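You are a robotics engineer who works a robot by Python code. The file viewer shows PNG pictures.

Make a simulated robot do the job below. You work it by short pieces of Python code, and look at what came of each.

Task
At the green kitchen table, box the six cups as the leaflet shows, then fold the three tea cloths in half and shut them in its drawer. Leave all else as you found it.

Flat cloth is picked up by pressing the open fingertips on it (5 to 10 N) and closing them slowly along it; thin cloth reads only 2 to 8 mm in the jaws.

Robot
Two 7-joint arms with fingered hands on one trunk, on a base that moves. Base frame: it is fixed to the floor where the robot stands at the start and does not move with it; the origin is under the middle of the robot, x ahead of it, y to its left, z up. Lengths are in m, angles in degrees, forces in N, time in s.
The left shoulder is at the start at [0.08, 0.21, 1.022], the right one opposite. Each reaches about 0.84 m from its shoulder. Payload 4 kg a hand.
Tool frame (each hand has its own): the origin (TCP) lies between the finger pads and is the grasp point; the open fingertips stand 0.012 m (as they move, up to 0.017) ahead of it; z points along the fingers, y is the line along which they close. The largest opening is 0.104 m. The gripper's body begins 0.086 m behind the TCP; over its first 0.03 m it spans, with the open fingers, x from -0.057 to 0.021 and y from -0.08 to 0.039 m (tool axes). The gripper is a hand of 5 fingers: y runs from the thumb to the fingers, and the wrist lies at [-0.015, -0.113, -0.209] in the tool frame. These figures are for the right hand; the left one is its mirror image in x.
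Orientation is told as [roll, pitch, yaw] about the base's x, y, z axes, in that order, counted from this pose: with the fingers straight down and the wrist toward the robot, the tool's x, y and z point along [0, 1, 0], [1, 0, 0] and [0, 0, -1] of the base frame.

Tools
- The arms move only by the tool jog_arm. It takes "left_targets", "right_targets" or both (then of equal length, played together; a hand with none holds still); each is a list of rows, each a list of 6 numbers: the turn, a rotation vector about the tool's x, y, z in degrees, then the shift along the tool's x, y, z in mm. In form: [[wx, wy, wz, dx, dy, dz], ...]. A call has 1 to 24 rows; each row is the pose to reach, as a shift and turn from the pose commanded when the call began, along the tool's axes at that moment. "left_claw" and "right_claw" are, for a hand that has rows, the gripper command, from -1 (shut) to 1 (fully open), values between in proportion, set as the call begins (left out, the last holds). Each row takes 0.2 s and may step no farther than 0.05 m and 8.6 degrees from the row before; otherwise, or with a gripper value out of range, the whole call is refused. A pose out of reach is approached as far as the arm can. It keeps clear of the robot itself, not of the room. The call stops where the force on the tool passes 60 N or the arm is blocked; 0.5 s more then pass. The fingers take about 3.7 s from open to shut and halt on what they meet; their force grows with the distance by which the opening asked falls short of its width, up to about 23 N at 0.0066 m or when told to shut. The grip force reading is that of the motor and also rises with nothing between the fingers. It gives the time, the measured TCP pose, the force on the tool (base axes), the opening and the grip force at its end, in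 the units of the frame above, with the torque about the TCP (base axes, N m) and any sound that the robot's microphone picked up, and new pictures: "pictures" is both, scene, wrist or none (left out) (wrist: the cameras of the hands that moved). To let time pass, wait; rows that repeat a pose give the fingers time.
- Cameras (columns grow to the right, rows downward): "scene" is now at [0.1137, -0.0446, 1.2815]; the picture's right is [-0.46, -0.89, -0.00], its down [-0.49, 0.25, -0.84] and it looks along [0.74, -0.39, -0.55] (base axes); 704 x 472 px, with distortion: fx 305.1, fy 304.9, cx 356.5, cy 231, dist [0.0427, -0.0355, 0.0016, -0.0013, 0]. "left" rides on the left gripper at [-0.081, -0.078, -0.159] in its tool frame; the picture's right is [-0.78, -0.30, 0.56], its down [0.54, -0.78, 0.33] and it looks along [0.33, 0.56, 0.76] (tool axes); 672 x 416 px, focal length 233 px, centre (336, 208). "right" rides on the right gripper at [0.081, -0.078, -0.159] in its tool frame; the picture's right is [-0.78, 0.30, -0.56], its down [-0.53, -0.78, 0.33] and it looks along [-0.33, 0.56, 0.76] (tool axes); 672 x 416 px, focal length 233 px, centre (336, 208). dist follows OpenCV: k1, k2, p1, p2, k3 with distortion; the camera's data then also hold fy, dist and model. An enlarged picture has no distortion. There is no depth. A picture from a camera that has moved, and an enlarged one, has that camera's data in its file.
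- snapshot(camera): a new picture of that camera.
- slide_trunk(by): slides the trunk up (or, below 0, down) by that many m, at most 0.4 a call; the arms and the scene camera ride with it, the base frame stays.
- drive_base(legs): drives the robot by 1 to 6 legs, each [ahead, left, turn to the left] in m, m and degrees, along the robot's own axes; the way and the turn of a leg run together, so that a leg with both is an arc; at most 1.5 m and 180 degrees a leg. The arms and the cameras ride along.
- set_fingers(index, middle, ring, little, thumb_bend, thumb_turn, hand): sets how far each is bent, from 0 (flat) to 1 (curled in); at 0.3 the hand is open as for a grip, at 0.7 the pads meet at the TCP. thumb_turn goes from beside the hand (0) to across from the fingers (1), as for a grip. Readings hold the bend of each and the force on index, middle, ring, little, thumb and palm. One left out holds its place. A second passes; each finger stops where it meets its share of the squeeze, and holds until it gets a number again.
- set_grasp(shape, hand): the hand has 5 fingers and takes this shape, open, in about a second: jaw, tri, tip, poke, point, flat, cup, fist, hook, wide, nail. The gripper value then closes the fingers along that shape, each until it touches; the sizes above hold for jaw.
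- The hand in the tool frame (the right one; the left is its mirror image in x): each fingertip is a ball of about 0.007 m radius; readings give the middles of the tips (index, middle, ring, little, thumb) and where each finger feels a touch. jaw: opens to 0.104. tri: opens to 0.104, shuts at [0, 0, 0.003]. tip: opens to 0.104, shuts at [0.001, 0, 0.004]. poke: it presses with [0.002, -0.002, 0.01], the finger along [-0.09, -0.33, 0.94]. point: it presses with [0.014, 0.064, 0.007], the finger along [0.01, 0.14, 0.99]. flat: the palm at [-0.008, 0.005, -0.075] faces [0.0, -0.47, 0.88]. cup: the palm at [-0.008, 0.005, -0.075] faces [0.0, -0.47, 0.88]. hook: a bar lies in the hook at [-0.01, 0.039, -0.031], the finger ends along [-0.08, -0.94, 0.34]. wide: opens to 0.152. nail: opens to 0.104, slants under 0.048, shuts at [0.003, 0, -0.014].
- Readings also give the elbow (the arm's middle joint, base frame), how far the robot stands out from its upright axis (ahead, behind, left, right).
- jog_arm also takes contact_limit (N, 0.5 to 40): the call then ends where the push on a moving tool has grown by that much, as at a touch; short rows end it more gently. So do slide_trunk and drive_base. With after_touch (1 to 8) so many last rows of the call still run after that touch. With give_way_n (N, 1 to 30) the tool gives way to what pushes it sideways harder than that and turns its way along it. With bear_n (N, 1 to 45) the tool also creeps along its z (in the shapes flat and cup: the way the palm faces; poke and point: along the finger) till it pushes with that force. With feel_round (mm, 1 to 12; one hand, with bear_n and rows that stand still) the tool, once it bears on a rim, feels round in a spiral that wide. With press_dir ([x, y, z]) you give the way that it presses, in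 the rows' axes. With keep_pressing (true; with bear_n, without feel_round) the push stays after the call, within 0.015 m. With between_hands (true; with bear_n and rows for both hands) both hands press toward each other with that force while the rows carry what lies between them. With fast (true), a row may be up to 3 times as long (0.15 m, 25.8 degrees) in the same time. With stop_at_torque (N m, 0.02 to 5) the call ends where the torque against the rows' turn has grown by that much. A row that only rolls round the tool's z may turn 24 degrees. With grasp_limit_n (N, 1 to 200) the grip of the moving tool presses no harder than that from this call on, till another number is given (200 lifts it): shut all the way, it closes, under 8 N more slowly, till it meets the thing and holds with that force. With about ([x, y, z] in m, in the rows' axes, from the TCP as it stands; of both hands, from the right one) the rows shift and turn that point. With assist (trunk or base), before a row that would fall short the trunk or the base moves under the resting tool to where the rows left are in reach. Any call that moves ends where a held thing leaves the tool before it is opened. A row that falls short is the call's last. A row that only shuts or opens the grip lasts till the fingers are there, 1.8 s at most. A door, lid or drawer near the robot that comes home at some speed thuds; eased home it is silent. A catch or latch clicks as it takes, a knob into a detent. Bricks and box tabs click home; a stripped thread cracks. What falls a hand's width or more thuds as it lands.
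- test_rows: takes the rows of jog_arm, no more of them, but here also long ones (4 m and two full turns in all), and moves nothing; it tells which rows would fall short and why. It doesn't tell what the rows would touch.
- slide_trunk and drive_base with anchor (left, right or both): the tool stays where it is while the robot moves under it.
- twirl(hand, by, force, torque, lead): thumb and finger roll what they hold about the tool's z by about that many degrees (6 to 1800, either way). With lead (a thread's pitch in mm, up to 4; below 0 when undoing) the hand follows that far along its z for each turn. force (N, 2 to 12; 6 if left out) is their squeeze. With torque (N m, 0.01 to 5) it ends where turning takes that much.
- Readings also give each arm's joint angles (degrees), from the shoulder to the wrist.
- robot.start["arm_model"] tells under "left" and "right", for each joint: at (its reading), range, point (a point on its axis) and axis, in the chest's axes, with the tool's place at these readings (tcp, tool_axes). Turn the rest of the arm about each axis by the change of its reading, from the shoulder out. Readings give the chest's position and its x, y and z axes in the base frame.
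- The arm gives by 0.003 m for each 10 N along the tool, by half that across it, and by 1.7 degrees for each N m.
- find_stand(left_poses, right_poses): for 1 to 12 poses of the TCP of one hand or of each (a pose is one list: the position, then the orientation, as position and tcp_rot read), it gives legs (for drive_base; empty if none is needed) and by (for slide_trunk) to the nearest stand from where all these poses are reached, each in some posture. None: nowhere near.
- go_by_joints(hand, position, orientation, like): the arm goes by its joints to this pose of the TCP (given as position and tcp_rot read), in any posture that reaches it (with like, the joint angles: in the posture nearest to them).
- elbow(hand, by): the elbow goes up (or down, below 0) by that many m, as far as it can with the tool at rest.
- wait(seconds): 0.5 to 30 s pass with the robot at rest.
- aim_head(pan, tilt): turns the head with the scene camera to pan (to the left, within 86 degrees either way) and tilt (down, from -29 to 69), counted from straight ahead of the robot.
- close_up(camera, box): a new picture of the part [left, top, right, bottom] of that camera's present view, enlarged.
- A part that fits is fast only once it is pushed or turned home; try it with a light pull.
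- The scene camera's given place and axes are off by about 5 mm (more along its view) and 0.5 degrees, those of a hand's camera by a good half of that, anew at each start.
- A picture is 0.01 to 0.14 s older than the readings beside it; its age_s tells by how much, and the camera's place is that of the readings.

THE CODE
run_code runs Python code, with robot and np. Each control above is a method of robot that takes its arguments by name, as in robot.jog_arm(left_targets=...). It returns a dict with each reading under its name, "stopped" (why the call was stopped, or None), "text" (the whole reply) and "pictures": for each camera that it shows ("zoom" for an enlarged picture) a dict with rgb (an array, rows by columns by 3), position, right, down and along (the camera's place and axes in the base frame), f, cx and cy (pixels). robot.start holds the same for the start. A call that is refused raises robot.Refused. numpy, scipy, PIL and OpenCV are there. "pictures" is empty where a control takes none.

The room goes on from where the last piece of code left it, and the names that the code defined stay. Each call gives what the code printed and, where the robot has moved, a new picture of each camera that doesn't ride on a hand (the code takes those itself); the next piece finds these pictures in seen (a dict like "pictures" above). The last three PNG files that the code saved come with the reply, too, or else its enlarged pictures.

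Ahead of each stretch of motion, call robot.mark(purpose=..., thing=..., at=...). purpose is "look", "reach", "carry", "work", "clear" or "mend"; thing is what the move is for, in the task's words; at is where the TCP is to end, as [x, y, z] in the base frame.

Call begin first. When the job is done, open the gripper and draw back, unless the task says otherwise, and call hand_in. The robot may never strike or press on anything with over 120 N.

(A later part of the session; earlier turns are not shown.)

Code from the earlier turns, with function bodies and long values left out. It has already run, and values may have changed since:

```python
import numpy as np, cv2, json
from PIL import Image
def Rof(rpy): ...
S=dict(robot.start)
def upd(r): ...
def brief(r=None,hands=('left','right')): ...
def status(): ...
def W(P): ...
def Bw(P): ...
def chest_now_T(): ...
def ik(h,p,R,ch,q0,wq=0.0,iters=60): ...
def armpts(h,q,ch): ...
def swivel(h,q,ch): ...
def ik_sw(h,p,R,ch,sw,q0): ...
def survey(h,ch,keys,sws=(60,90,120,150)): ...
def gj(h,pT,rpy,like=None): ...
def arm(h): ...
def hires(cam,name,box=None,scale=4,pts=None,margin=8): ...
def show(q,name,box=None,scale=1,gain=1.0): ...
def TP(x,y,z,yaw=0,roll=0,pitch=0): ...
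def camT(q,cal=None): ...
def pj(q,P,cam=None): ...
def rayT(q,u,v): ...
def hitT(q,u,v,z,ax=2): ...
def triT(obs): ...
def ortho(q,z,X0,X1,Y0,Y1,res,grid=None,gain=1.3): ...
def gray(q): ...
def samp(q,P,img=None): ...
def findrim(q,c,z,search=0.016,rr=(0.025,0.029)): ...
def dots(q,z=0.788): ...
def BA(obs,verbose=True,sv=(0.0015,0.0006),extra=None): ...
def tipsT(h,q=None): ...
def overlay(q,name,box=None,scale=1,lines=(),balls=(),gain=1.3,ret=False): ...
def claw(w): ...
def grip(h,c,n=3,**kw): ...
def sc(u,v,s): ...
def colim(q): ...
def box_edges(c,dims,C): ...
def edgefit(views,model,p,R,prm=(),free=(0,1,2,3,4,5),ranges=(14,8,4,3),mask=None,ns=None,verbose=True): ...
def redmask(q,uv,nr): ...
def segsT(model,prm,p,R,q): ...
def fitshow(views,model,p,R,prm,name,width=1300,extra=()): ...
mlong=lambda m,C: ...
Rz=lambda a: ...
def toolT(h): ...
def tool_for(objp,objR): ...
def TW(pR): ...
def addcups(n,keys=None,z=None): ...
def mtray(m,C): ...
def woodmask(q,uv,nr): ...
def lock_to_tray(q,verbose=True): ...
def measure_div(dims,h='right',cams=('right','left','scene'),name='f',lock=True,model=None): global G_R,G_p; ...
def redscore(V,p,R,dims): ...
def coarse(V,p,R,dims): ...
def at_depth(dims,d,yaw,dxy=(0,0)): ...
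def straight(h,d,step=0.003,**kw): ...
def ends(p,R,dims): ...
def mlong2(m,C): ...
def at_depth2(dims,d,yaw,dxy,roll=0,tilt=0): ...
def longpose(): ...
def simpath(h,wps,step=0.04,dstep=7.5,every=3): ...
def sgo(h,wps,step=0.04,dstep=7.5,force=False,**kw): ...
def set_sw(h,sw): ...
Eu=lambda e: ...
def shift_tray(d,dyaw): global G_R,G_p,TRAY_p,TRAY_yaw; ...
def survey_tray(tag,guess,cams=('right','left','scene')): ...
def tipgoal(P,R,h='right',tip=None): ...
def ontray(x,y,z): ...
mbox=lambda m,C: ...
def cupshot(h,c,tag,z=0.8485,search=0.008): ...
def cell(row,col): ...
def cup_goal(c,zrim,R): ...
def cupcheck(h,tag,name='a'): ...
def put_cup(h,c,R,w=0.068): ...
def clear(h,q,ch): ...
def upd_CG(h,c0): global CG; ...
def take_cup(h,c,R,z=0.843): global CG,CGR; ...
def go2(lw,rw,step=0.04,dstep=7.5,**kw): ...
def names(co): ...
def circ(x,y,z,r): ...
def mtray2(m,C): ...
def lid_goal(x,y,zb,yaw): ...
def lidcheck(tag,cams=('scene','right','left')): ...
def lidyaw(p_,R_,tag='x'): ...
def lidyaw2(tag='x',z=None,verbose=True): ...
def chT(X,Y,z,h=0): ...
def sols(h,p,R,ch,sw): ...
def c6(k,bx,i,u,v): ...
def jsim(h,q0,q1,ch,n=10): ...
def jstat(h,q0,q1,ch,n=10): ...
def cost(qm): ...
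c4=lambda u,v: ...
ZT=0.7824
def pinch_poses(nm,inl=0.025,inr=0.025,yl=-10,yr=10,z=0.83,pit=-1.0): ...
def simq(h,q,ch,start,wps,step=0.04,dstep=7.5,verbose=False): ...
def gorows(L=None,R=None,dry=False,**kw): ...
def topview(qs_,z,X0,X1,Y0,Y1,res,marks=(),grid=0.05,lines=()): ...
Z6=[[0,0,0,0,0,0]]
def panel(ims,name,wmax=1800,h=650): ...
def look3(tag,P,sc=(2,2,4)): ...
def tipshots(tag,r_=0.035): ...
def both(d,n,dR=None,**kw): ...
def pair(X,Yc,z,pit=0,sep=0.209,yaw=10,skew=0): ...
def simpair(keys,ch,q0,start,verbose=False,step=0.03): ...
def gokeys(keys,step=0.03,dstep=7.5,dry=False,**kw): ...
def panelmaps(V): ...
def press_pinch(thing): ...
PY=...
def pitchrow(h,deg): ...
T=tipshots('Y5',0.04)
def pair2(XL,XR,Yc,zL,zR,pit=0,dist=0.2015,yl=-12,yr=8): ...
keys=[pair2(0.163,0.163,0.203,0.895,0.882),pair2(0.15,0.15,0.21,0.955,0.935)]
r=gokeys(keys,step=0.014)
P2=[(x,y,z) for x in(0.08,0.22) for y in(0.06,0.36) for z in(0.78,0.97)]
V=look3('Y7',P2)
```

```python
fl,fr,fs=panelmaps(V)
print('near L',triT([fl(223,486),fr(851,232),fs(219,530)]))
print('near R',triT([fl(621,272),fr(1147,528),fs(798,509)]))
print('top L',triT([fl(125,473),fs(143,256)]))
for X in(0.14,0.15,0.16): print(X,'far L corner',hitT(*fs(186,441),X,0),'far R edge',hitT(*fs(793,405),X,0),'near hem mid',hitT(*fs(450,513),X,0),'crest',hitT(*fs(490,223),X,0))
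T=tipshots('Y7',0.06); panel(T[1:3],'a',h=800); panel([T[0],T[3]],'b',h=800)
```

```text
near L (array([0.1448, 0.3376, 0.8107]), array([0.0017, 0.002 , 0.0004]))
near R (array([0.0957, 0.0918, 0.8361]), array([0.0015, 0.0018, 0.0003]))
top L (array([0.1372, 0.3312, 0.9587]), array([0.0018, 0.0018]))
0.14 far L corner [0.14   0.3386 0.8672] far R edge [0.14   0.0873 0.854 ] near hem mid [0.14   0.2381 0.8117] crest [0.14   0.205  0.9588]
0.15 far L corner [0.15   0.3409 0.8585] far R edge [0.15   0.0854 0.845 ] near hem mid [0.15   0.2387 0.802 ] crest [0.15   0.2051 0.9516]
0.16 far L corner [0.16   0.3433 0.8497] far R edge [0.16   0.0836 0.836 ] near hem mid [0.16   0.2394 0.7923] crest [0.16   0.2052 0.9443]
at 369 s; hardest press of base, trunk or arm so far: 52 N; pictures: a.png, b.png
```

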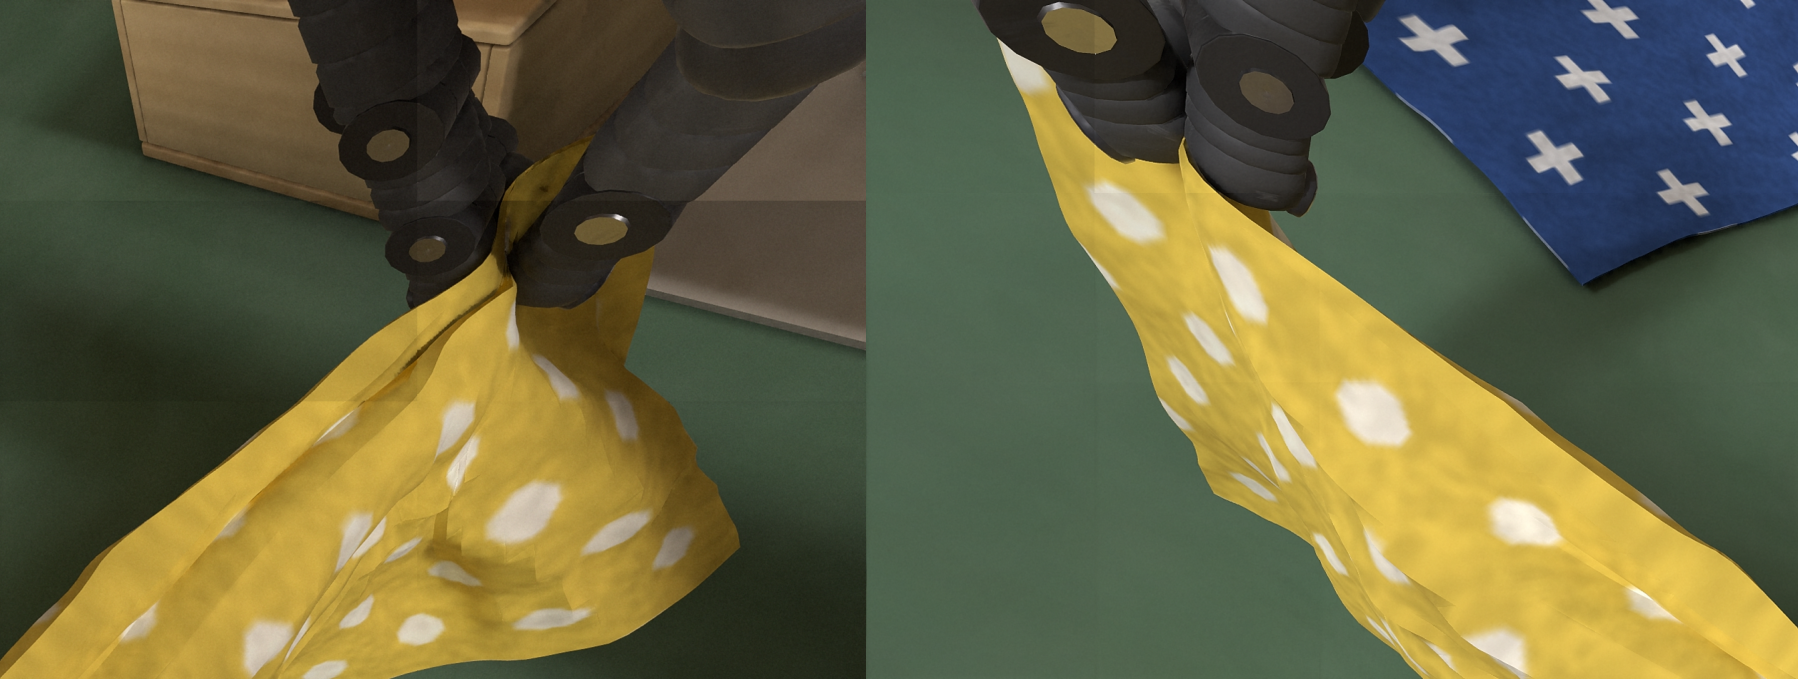

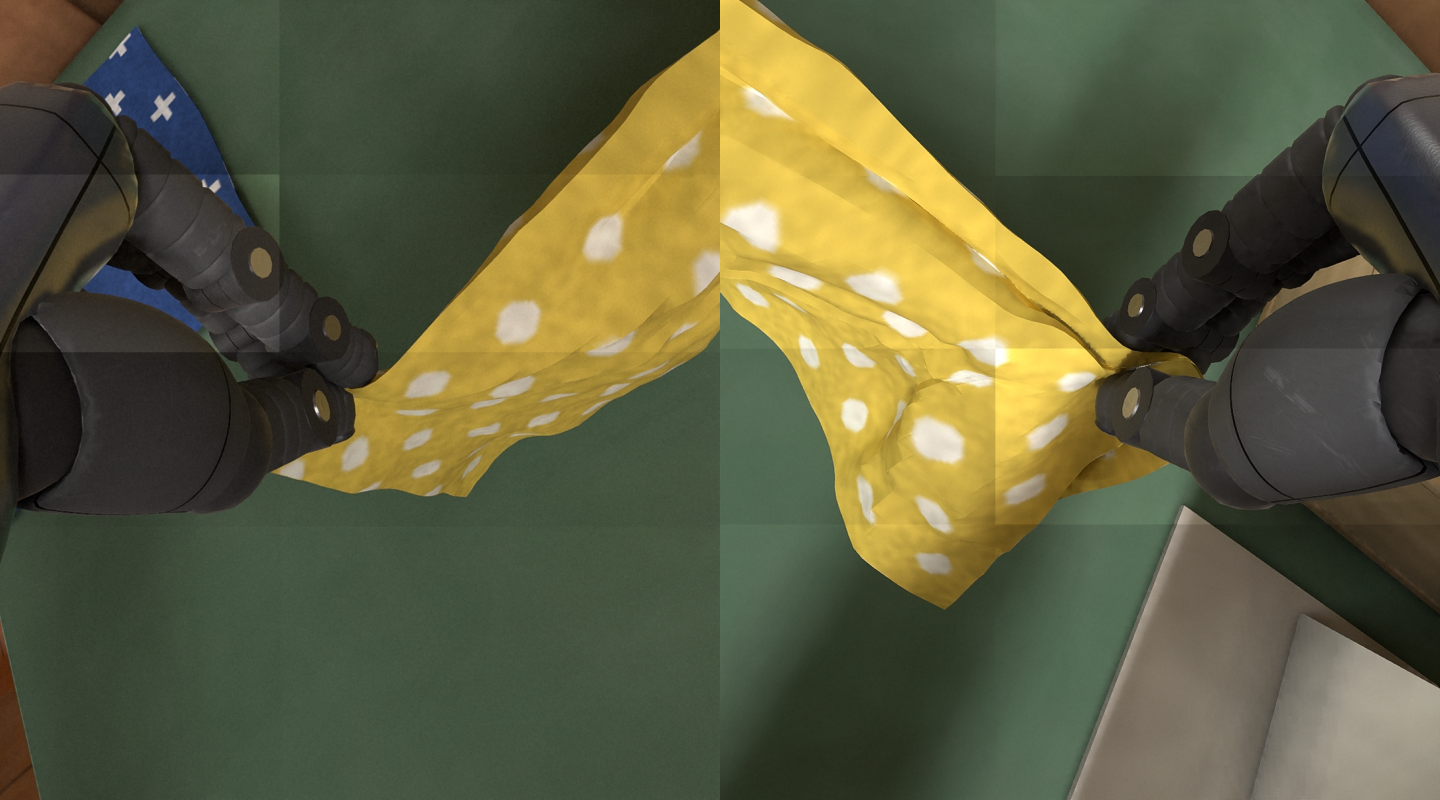

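```python
robot.mark(purpose="carry",thing="yellow dotted tea cloth",at=list(W([-0.13,0.1,0.69])))
DY=0.2035
keys=[pair2(0.06,0.06,0.208,0.955,0.935,-8,DY),pair2(-0.035,-0.035,0.205,0.945,0.925,-14,DY),pair2(-0.04,-0.04,0.205,0.835,0.815,-14,DY)]
simpair(keys+[pair2(-0.06,-0.06,0.205,0.77,0.75,-14,DY),pair2(-0.16,-0.14,0.205,0.69,0.69,-20,DY)],chest_now_T(),(S['left_joint angles'],S['right_joint angles']),[toolT('left'),toolT('right')])
r=gokeys(keys,step=0.022)
P3=[(x,y,z) for x in(-0.13,0.03) for y in(0.05,0.36) for z in(0.66,0.84)]
V=look3('Y8',P3)
```

```text
left [  76.   36. -140.   99.  -39.  -51.   82.] {'err': 0.0, 'marg': 7, 'j6': 51, 'jump': 14, 'clear': (0.273, 'cam-leaf')}
right [-16. -17.  -4.  97. -28. -27.  29.] {'err': 0.0, 'marg': 32, 'j6': 27, 'jump': 14, 'clear': (0.062, 'hand-leaf')}
left {'clear': (0.269, 'cam-leaf'), 'err': 0.0, 'margin': 38, 'j6': 62, 'jump': 9, 'sw': 64, 'n': 14, 'ok': True}
right {'clear': (0.059, 'hand-leaf'), 'err': 0.0, 'margin': 32, 'j6': 61, 'jump': 9, 'sw': 0, 'n': 14, 'ok': True}
every row is in reach
left p [1.3349, -0.5024, 0.8348] rot [2.9, -13.9, 171.3] F [0.4, 1.0, -0.4] w 0.0 gf 14.8 ff [0.0, 0.0, 0.0, 0.0, 0.0, 0.2]
right p [1.3228, -0.3011, 0.8155] rot [-1.8, -14.0, -168.3] F [0.3, -1.4, -0.1] w 0.0 gf 15.2 ff [0.0, 0.0, 0.0, 0.0, 0.1, 0.0]
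  > left joints allow a turn about the tool's z of: [40.0, -80.0]
  > right joints allow a turn about the tool's z of: [180.0, -210.0]
  > hardest press of base, trunk or arm so far: 52 N
  > stops so far: 1
left T [-0.039   0.3054  0.8348] [  2.9 -13.9 -12.3] q [ 45.6  54.7 -97.  103.2  11.3 -61.5  57.2] sw 64 elbow [-0.34  0.61  0.99] (0.322, 'hand-leaf')
right T [-0.0394  0.1037  0.8155] [ -1.8 -14.    8.1] q [-15.7  10.4   2.1 101.4  -6.6 -60.9   5.1] sw -0 elbow [-0.46  0.01  0.86] (0.123, 'hand-leaf')
at 373 s; hardest press of base, trunk or arm so far: 52 N; pictures: scene, a.png, b.png
```

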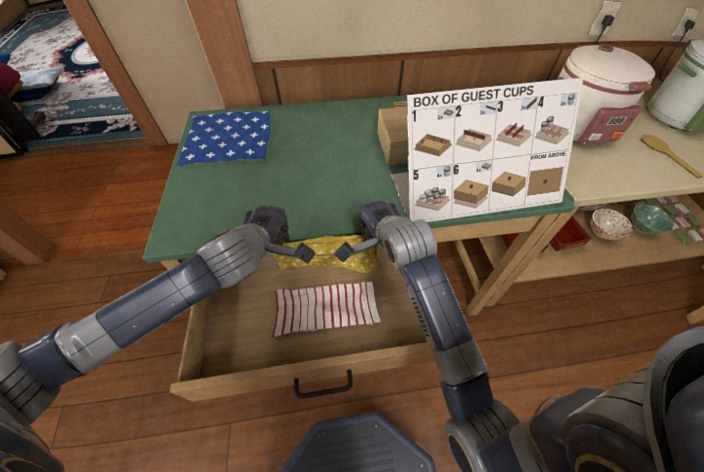

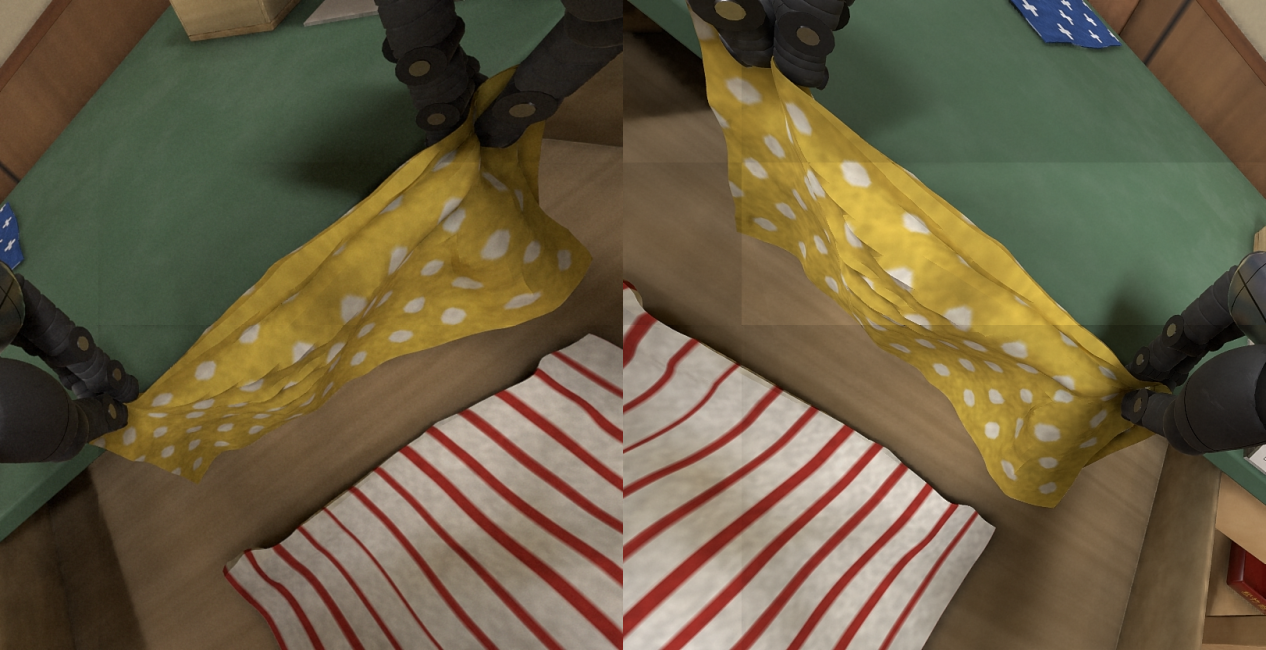

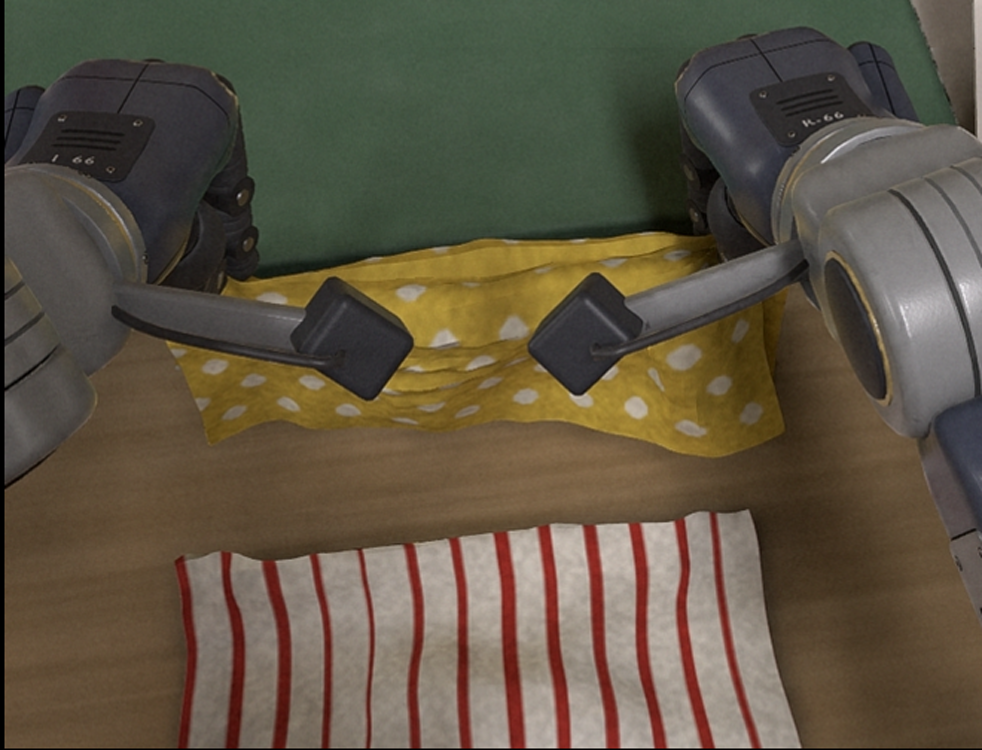

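```python
keys=[pair2(-0.048,-0.048,0.208,0.802,0.780,-10,DY),pair2(-0.08,-0.08,0.211,0.789,0.767,-2,DY),pair2(-0.125,-0.125,0.214,0.787,0.765,10,DY)]
r=gokeys(keys,step=0.012)
P3=[(x,y,z) for x in(-0.22,-0.02) for y in(0.05,0.38) for z in(0.66,0.78)]
V=look3('Y9',P3)
```

```text
left {'clear': (0.319, 'hand-leaf'), 'err': 0.0, 'margin': 44, 'j6': 60, 'jump': 4, 'sw': 66, 'n': 10, 'ok': True}
right {'clear': (0.111, 'hand-leaf'), 'err': 0.0, 'margin': 31, 'j6': 60, 'jump': 4, 'sw': 0, 'n': 10, 'ok': True}
every row is in reach
left p [1.4205, -0.507, 0.7857] rot [-2.0, 9.8, 171.2] F [-0.4, 2.7, -0.3] w 0.0 gf 15.2 ff [0.0, 0.0, 0.1, 0.0, 0.0, 0.1]
right p [1.4089, -0.3044, 0.7634] rot [1.0, 9.7, -168.6] F [-0.2, -1.8, 0.3] w 0.0 gf 15.3 ff [0.0, 0.0, 0.0, 0.0, 0.0, 0.1]
  > left joints allow a turn about the tool's z of: [190.0, -130.0]
  > right joints allow a turn about the tool's z of: [180.0, -200.0]
  > hardest press of base, trunk or arm so far: 52 N
  > stops so far: 1
left T [-0.1242  0.3153  0.7857] [ -2.    9.8 -12.4] q [ 47.3  56.4 -98.5 103.3  36.  -70.8  50.5] sw 66 elbow [-0.34  0.62  1.  ] (0.34, 'hand-leaf')
right T [-0.1252  0.1124  0.7634] [1.  9.7 7.8] q [-17.1  10.4   1.5 100.7  -2.9 -83.8   7.5] sw -0 elbow [-0.46  0.01  0.86] (0.145, 'hand-leaf')
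at 376 s; hardest press of base, trunk or arm so far: 52 N; pictures: scene, a.png, b.png
```

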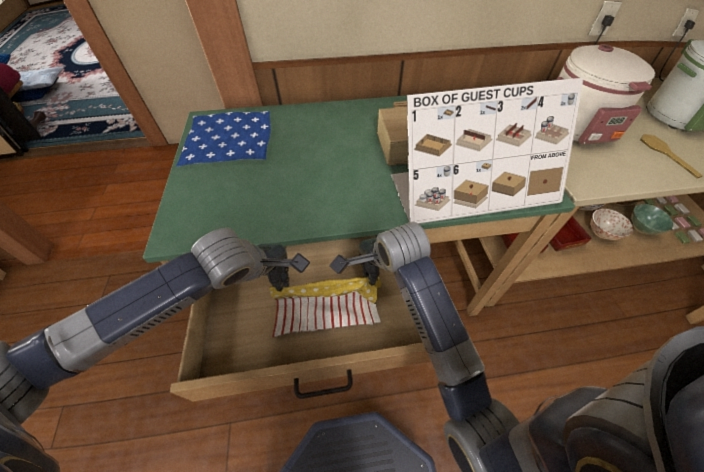

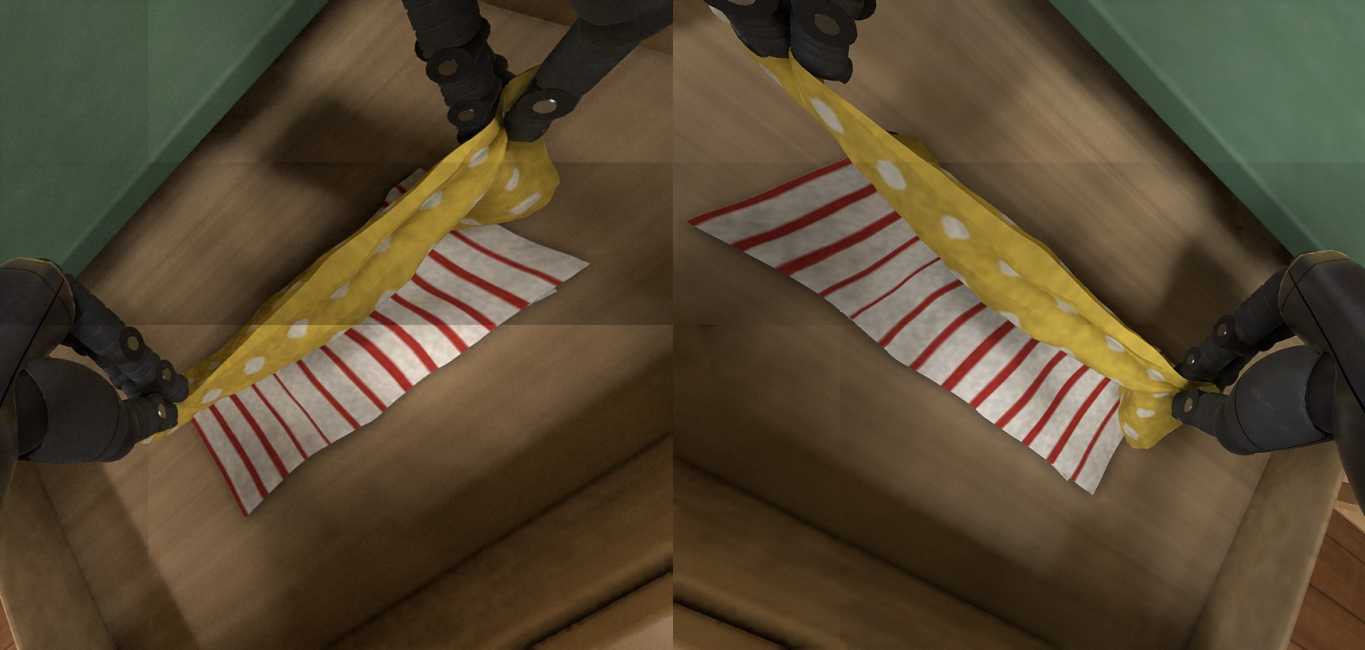

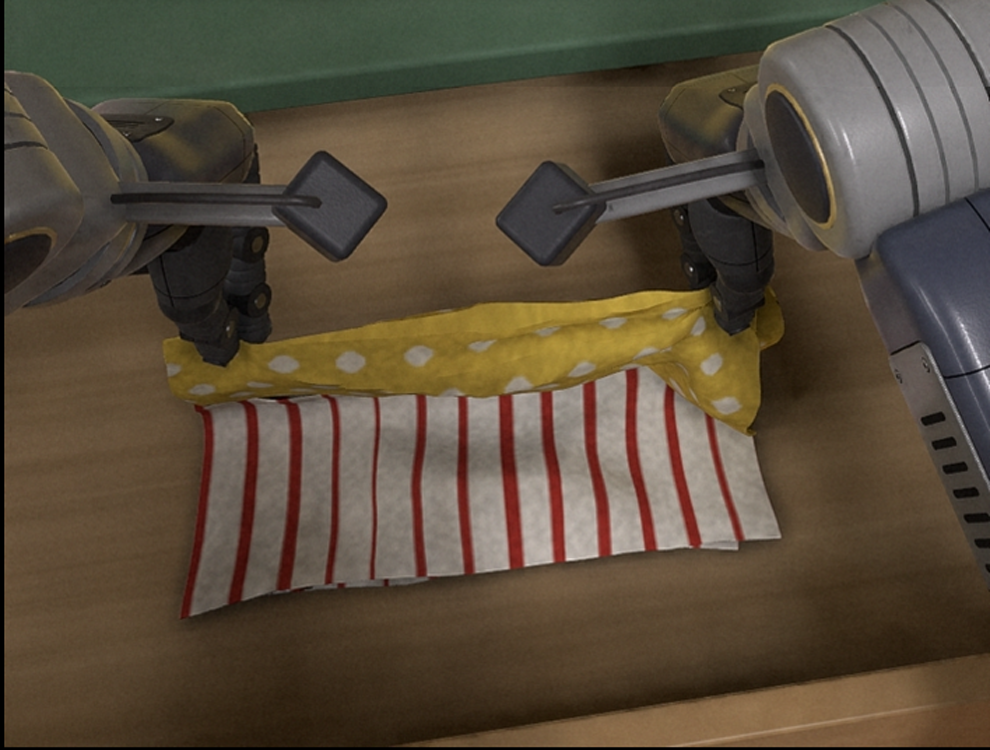

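```python
keys=[pair2(-0.088,-0.100,0.214,0.782,0.761,4,DY),pair2(-0.086,-0.098,0.214,0.765,0.748,4,DY),pair2(-0.145,-0.142,0.214,0.722,0.716,4,DY)]
r=gokeys(keys,step=0.010)
P3=[(x,y,z) for x in(-0.22,-0.02) for y in(0.05,0.38) for z in(0.66,0.74)]
V=look3('Y10',P3)
```

```text
left {'clear': (0.324, 'cam-leaf'), 'err': 0.0, 'margin': 35, 'j6': 61, 'jump': 2, 'sw': 63, 'n': 13, 'ok': True}
right {'clear': (0.124, 'hand-leaf'), 'err': 0.0, 'margin': 34, 'j6': 67, 'jump': 3, 'sw': 0, 'n': 10, 'ok': True}
every row is in reach
left p [1.4422, -0.5055, 0.7226] rot [-0.8, 3.9, 171.8] F [-0.2, 0.2, -0.1] w 0.0 gf 15.3 ff [0.0, 0.1, 0.0, 0.0, 0.1, 0.0]
right p [1.4258, -0.3034, 0.7163] rot [0.8, 4.3, -168.1] F [-1.2, -1.3, 0.7] w 0.0 gf 15.2 ff [0.1, 0.0, 0.0, 0.1, 0.0, 0.0]
  > left joints allow a turn about the tool's z of: [40.0, -80.0]
  > right joints allow a turn about the tool's z of: [180.0, -200.0]
  > hardest press of base, trunk or arm so far: 52 N
  > stops so far: 1
left T [-0.1459  0.3152  0.7226] [ -0.8   3.9 -11.8] q [  56.1   46.7 -112.5  102.6   16.   -61.3   55.9] sw 62 elbow [-0.38  0.62  0.96] (0.342, 'hand-leaf')
right T [-0.1421  0.1124  0.7163] [0.8 4.3 8.3] q [-17.8  -0.2   0.4 100.2  -4.4 -67.5   9.5] sw 0 elbow [-0.52 -0.01  0.86] (0.153, 'hand-leaf')
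at 379 s; hardest press of base, trunk or arm so far: 52 N; pictures: scene, a.png, b.png
```

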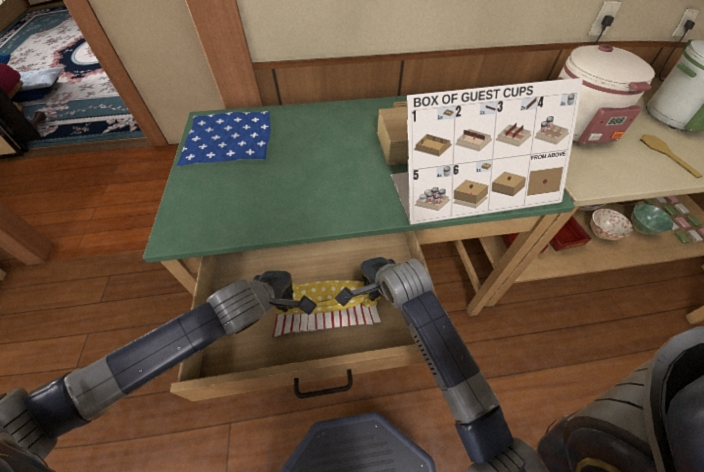

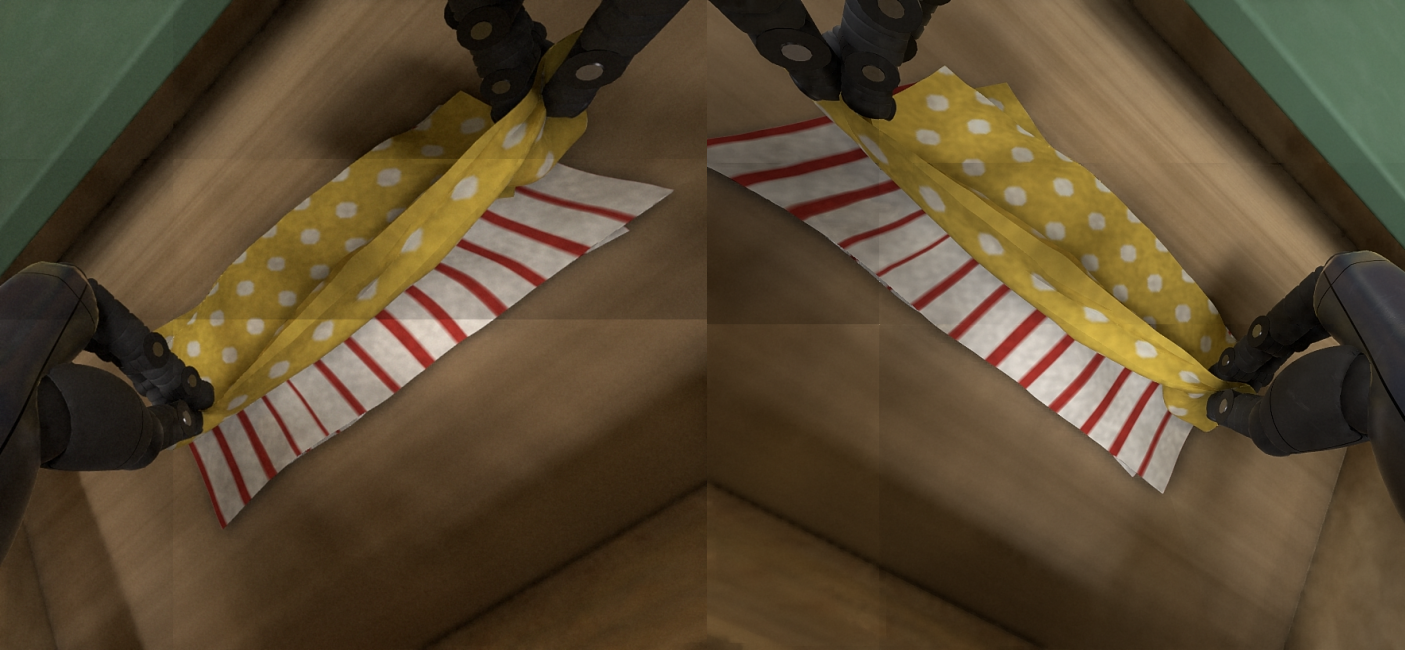

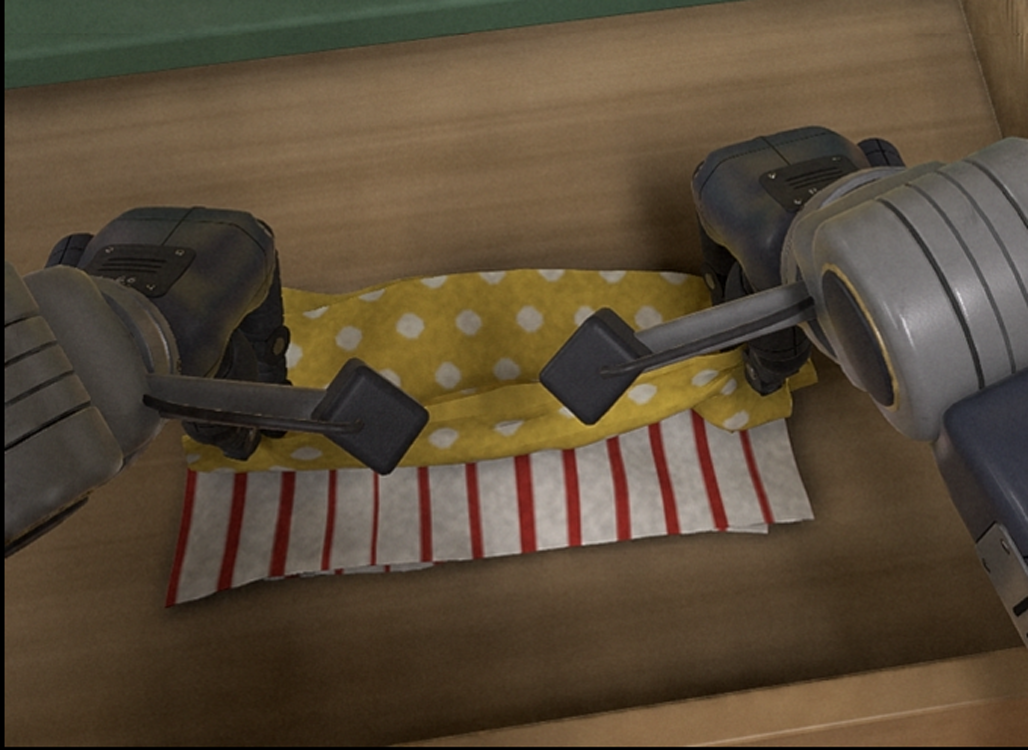

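```python
Pc=[(x,y,z) for x in(-0.18,-0.06) for y in(0.06,0.17) for z in(0.665,0.73)]
T=[hires('left','leftY10c',pts=Pc,scale=5),hires('right','rightY10c',pts=Pc,scale=4),hires('scene','sceneY10c',pts=Pc,scale=6)]
T=[(255*(q['rgb']/255.)**(1/1.4)).astype(np.uint8) for q in T]
panel(T,'a',h=700)
Image.fromarray(topview(V,0.675,-0.22,-0.02,0.04,0.38,0.0006)).save('c.png')
```

```text
at 379 s; hardest press of base, trunk or arm so far: 52 N; pictures: a.png, c.png
```

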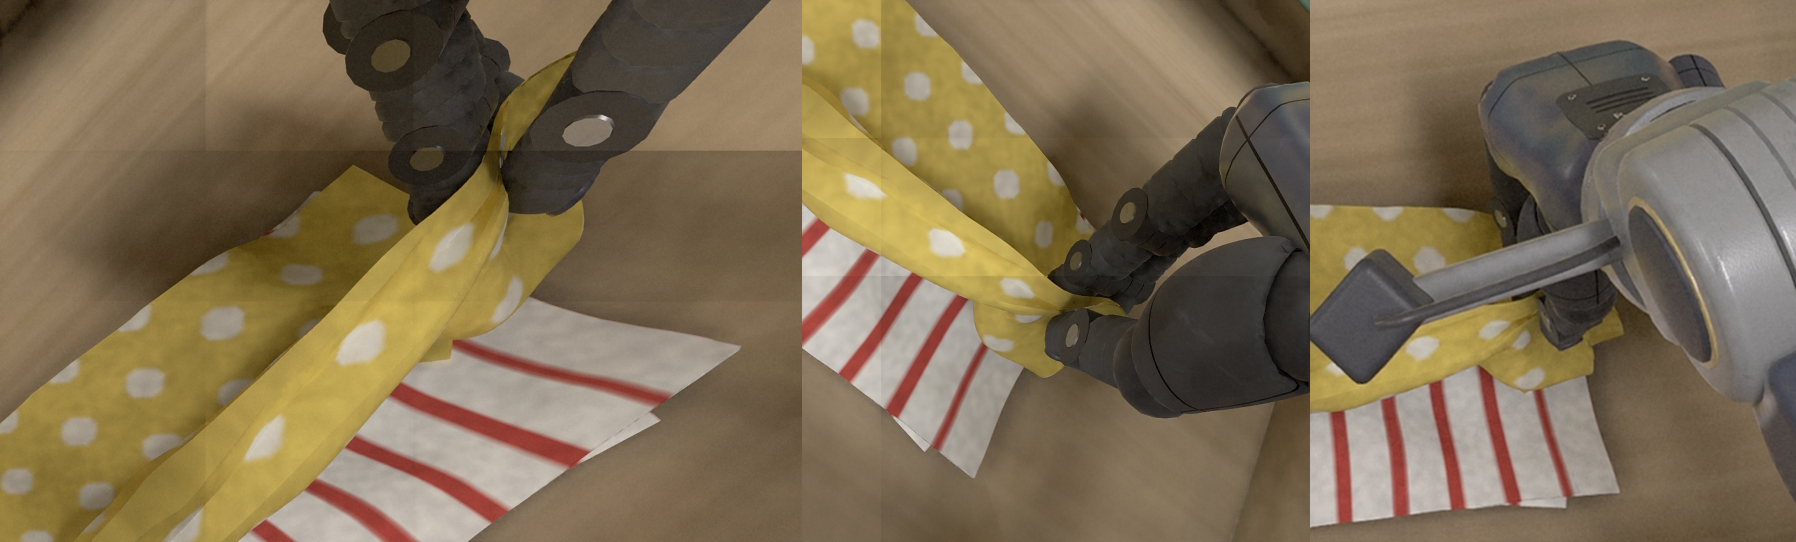

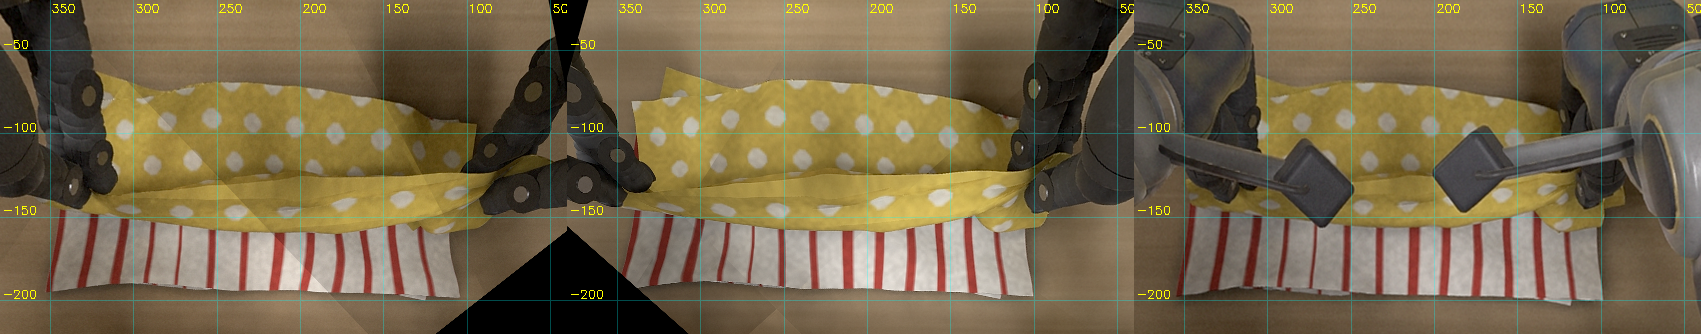

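```python
robot.mark(purpose="mend",thing="yellow dotted tea cloth",at=list(W([0.16,0.125,0.80])))
keys=[pair2(-0.105,-0.11,0.215,0.79,0.775,2,DY),pair2(-0.075,-0.075,0.22,0.885,0.87,-8,DY),pair2(-0.03,-0.03,0.224,0.905,0.89,-14,DY),pair2(0.04,0.04,0.226,0.895,0.88,-15,DY),pair2(0.135,0.135,0.226,0.888,0.873,-15,DY)]
r=gokeys(keys,step=0.018)
PY=[(x,y,z) for x in(0,0.24) for y in(0.07,0.38) for z in(0.78,0.89)]
V=look3('Y11',PY)
```

```text
left {'clear': (0.273, 'cam-leaf'), 'err': 0.0, 'margin': 35, 'j6': 46, 'jump': 5, 'sw': 72, 'n': 22, 'ok': True}
right {'clear': (0.068, 'hand-leaf'), 'err': 0.0, 'margin': 34, 'j6': 56, 'jump': 5, 'sw': -1, 'n': 22, 'ok': True}
every row is in reach
left p [1.1624, -0.5353, 0.8884] rot [2.8, -14.6, 171.0] F [-0.6, 1.3, 0.3] w 0.0 gf 15.3 ff [0.0, 0.0, 0.1, 0.0, 0.1, 0.0]
right p [1.1502, -0.3321, 0.874] rot [-1.9, -14.9, -168.4] F [-1.4, -3.2, 0.4] w 0.0 gf 15.2 ff [0.1, 0.0, 0.1, 0.1, 0.0, 0.1]
  > left joints allow a turn about the tool's z of: [80.0, -100.0]
  > right joints allow a turn about the tool's z of: [90.0, -80.0]
  > hardest press of base, trunk or arm so far: 52 N
  > stops so far: 1
left T [0.1352 0.3275 0.8884] [  2.8 -14.6 -12.6] q [ 27.1  70.8 -81.6  66.   37.9 -45.8  37.7] sw 72 elbow [-0.25  0.57  1.06] (0.277, 'cam-leaf')
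right T [0.1348 0.124  0.874 ] [ -1.9 -14.9   8. ] q [-12.1  45.    1.3  63.5  -5.2 -56.5   2.8] sw -1 elbow [-0.3   0.04  0.94] (0.069, 'hand-leaf')
at 384 s; hardest press of base, trunk or arm so far: 52 N; pictures: scene, a.png, b.png
```

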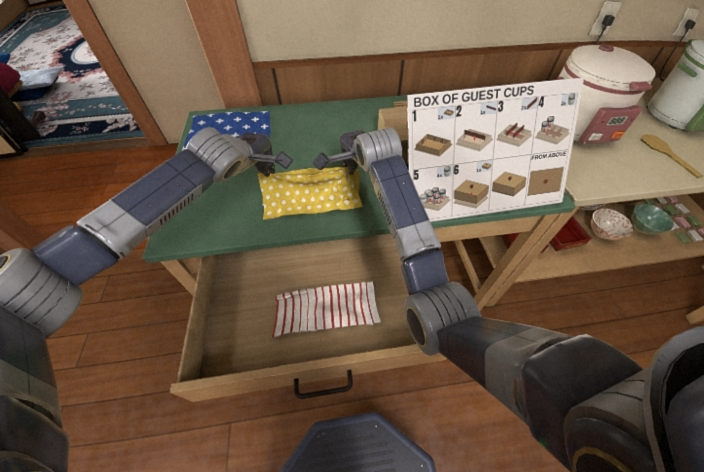

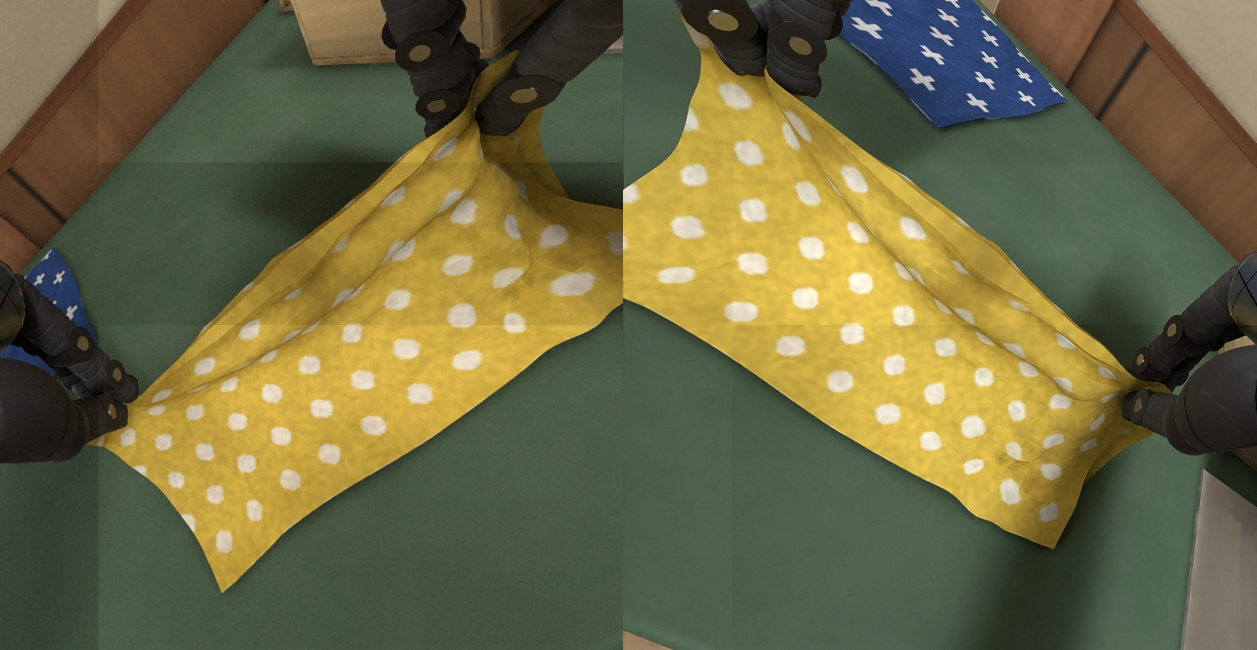

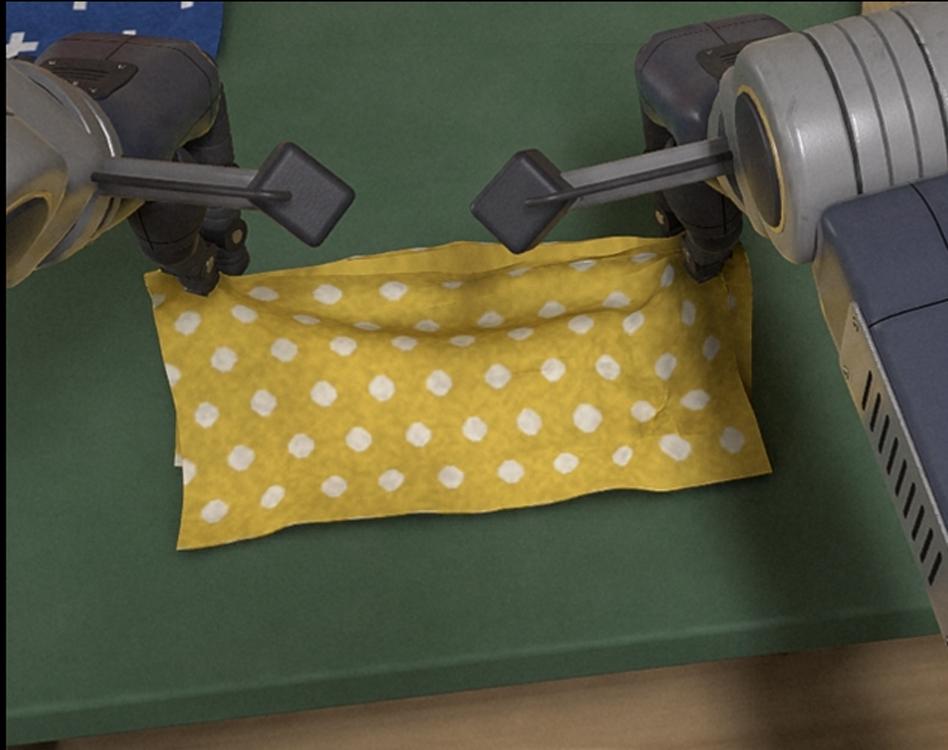

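```python
import inspect
status()
```

```text
t 384.4 base [1.8645, -0.3766, -176.3] out [0.75, 0.27, 0.43, 0.29] chest [1.8609, -0.3757, 1.1612] trunk [-0.537, 0.303] head [-8.1, 52.0]
at 384 s; hardest press of base, trunk or arm so far: 52 N; pictures: none, as the robot has not moved
```

```python
arm('left');arm('right')
P=[[0.0,0.05,ZT],[0.0,0.42,ZT],[0.3,0.05,ZT],[0.3,0.42,ZT],[0.135,0.33,0.93],[0.135,0.12,0.93]]
V=look3('y20',P)
```

```text
left T [0.1352 0.3275 0.8884] [  2.8 -14.6 -12.6] q [ 27.1  70.8 -81.6  66.   37.9 -45.8  37.7] sw 72 elbow [-0.25  0.57  1.06] (0.277, 'cam-leaf')
right T [0.1348 0.124  0.874 ] [ -1.9 -14.9   8. ] q [-12.1  45.    1.3  63.5  -5.2 -56.5   2.8] sw -1 elbow [-0.3   0.04  0.94] (0.069, 'hand-leaf')
at 384 s; hardest press of base, trunk or arm so far: 52 N; pictures: a.png, b.png
```

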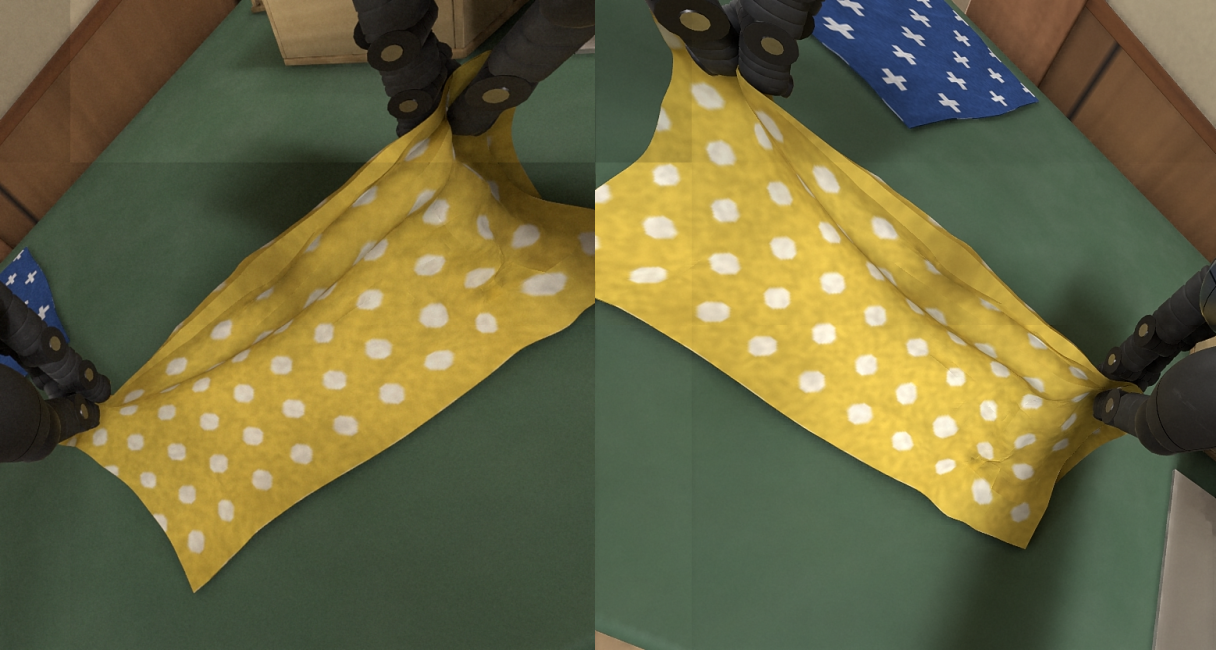

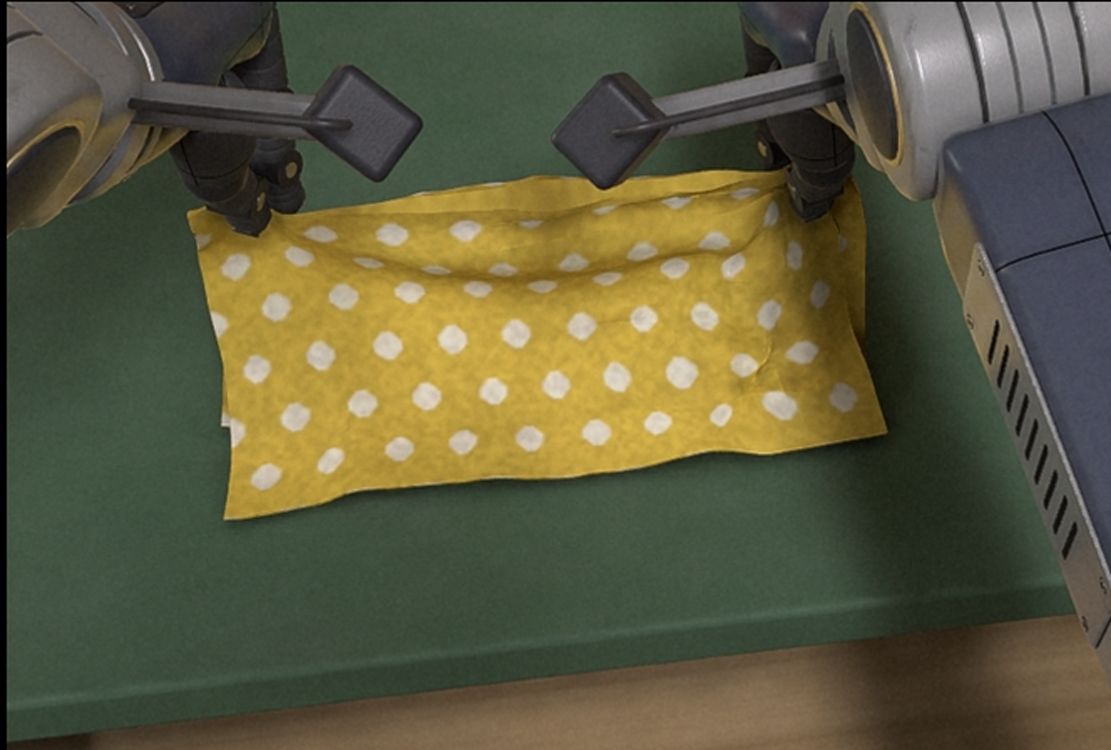

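```python
robot.mark(purpose="mend",thing="yellow tea cloth",at=list(W([0.17,0.124,0.803])))
keys=[pair2(0.146,0.144,0.226,0.868,0.857,-15,DY),pair2(0.163,0.157,0.226,0.84,0.833,-12,DY),pair2(0.182,0.171,0.226,0.806,0.806,-6,DY)]
r=gokeys(keys,step=0.02)
P=[[0.03,0.07,ZT],[0.03,0.38,ZT],[0.25,0.07,ZT],[0.25,0.38,ZT],[0.18,0.33,0.83],[0.17,0.12,0.83]]
V=look3('y21',P)
```

```text
left {'clear': (0.245, 'cam-leaf'), 'err': 0.0, 'margin': 27, 'j6': 36, 'jump': 11, 'sw': 74, 'n': 5, 'ok': True}
right {'clear': (0.063, 'hand-leaf'), 'err': 0.0, 'margin': 31, 'j6': 47, 'jump': 11, 'sw': -2, 'n': 4, 'ok': True}
every row is in reach
left p [1.1145, -0.5382, 0.8057] rot [1.4, -6.2, 171.6] F [0.7, 2.4, -0.2] w 0.0 gf 15.0 ff [0.0, 0.0, 0.0, 0.1, 0.0, 0.0]
right p [1.1134, -0.3344, 0.8063] rot [-0.9, -6.0, -168.3] F [-0.6, -2.3, 0.5] w 0.0 gf 15.4 ff [0.0, 0.0, 0.0, 0.0, 0.1, 0.0]
  > left joints allow a turn about the tool's z of: [0.0, -50.0]
  > right joints allow a turn about the tool's z of: [40.0, -40.0]
  > hardest press of base, trunk or arm so far: 52 N
  > stops so far: 1
left T [0.1832 0.3275 0.8057] [  1.4  -6.2 -12. ] q [  9.7  69.8 -76.5  30.1  56.7 -36.8  14.7] sw 72 elbow [-0.22  0.49  1.05] (0.247, 'cam-leaf')
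right T [0.1716 0.124  0.8063] [-0.9 -6.   8.1] q [-10.6  57.2   1.8  33.4  -3.6 -47.4   1.8] sw -1 elbow [-0.26  0.04  0.98] (0.064, 'hand-leaf')
at 386 s; hardest press of base, trunk or arm so far: 52 N; pictures: scene, a.png, b.png
```

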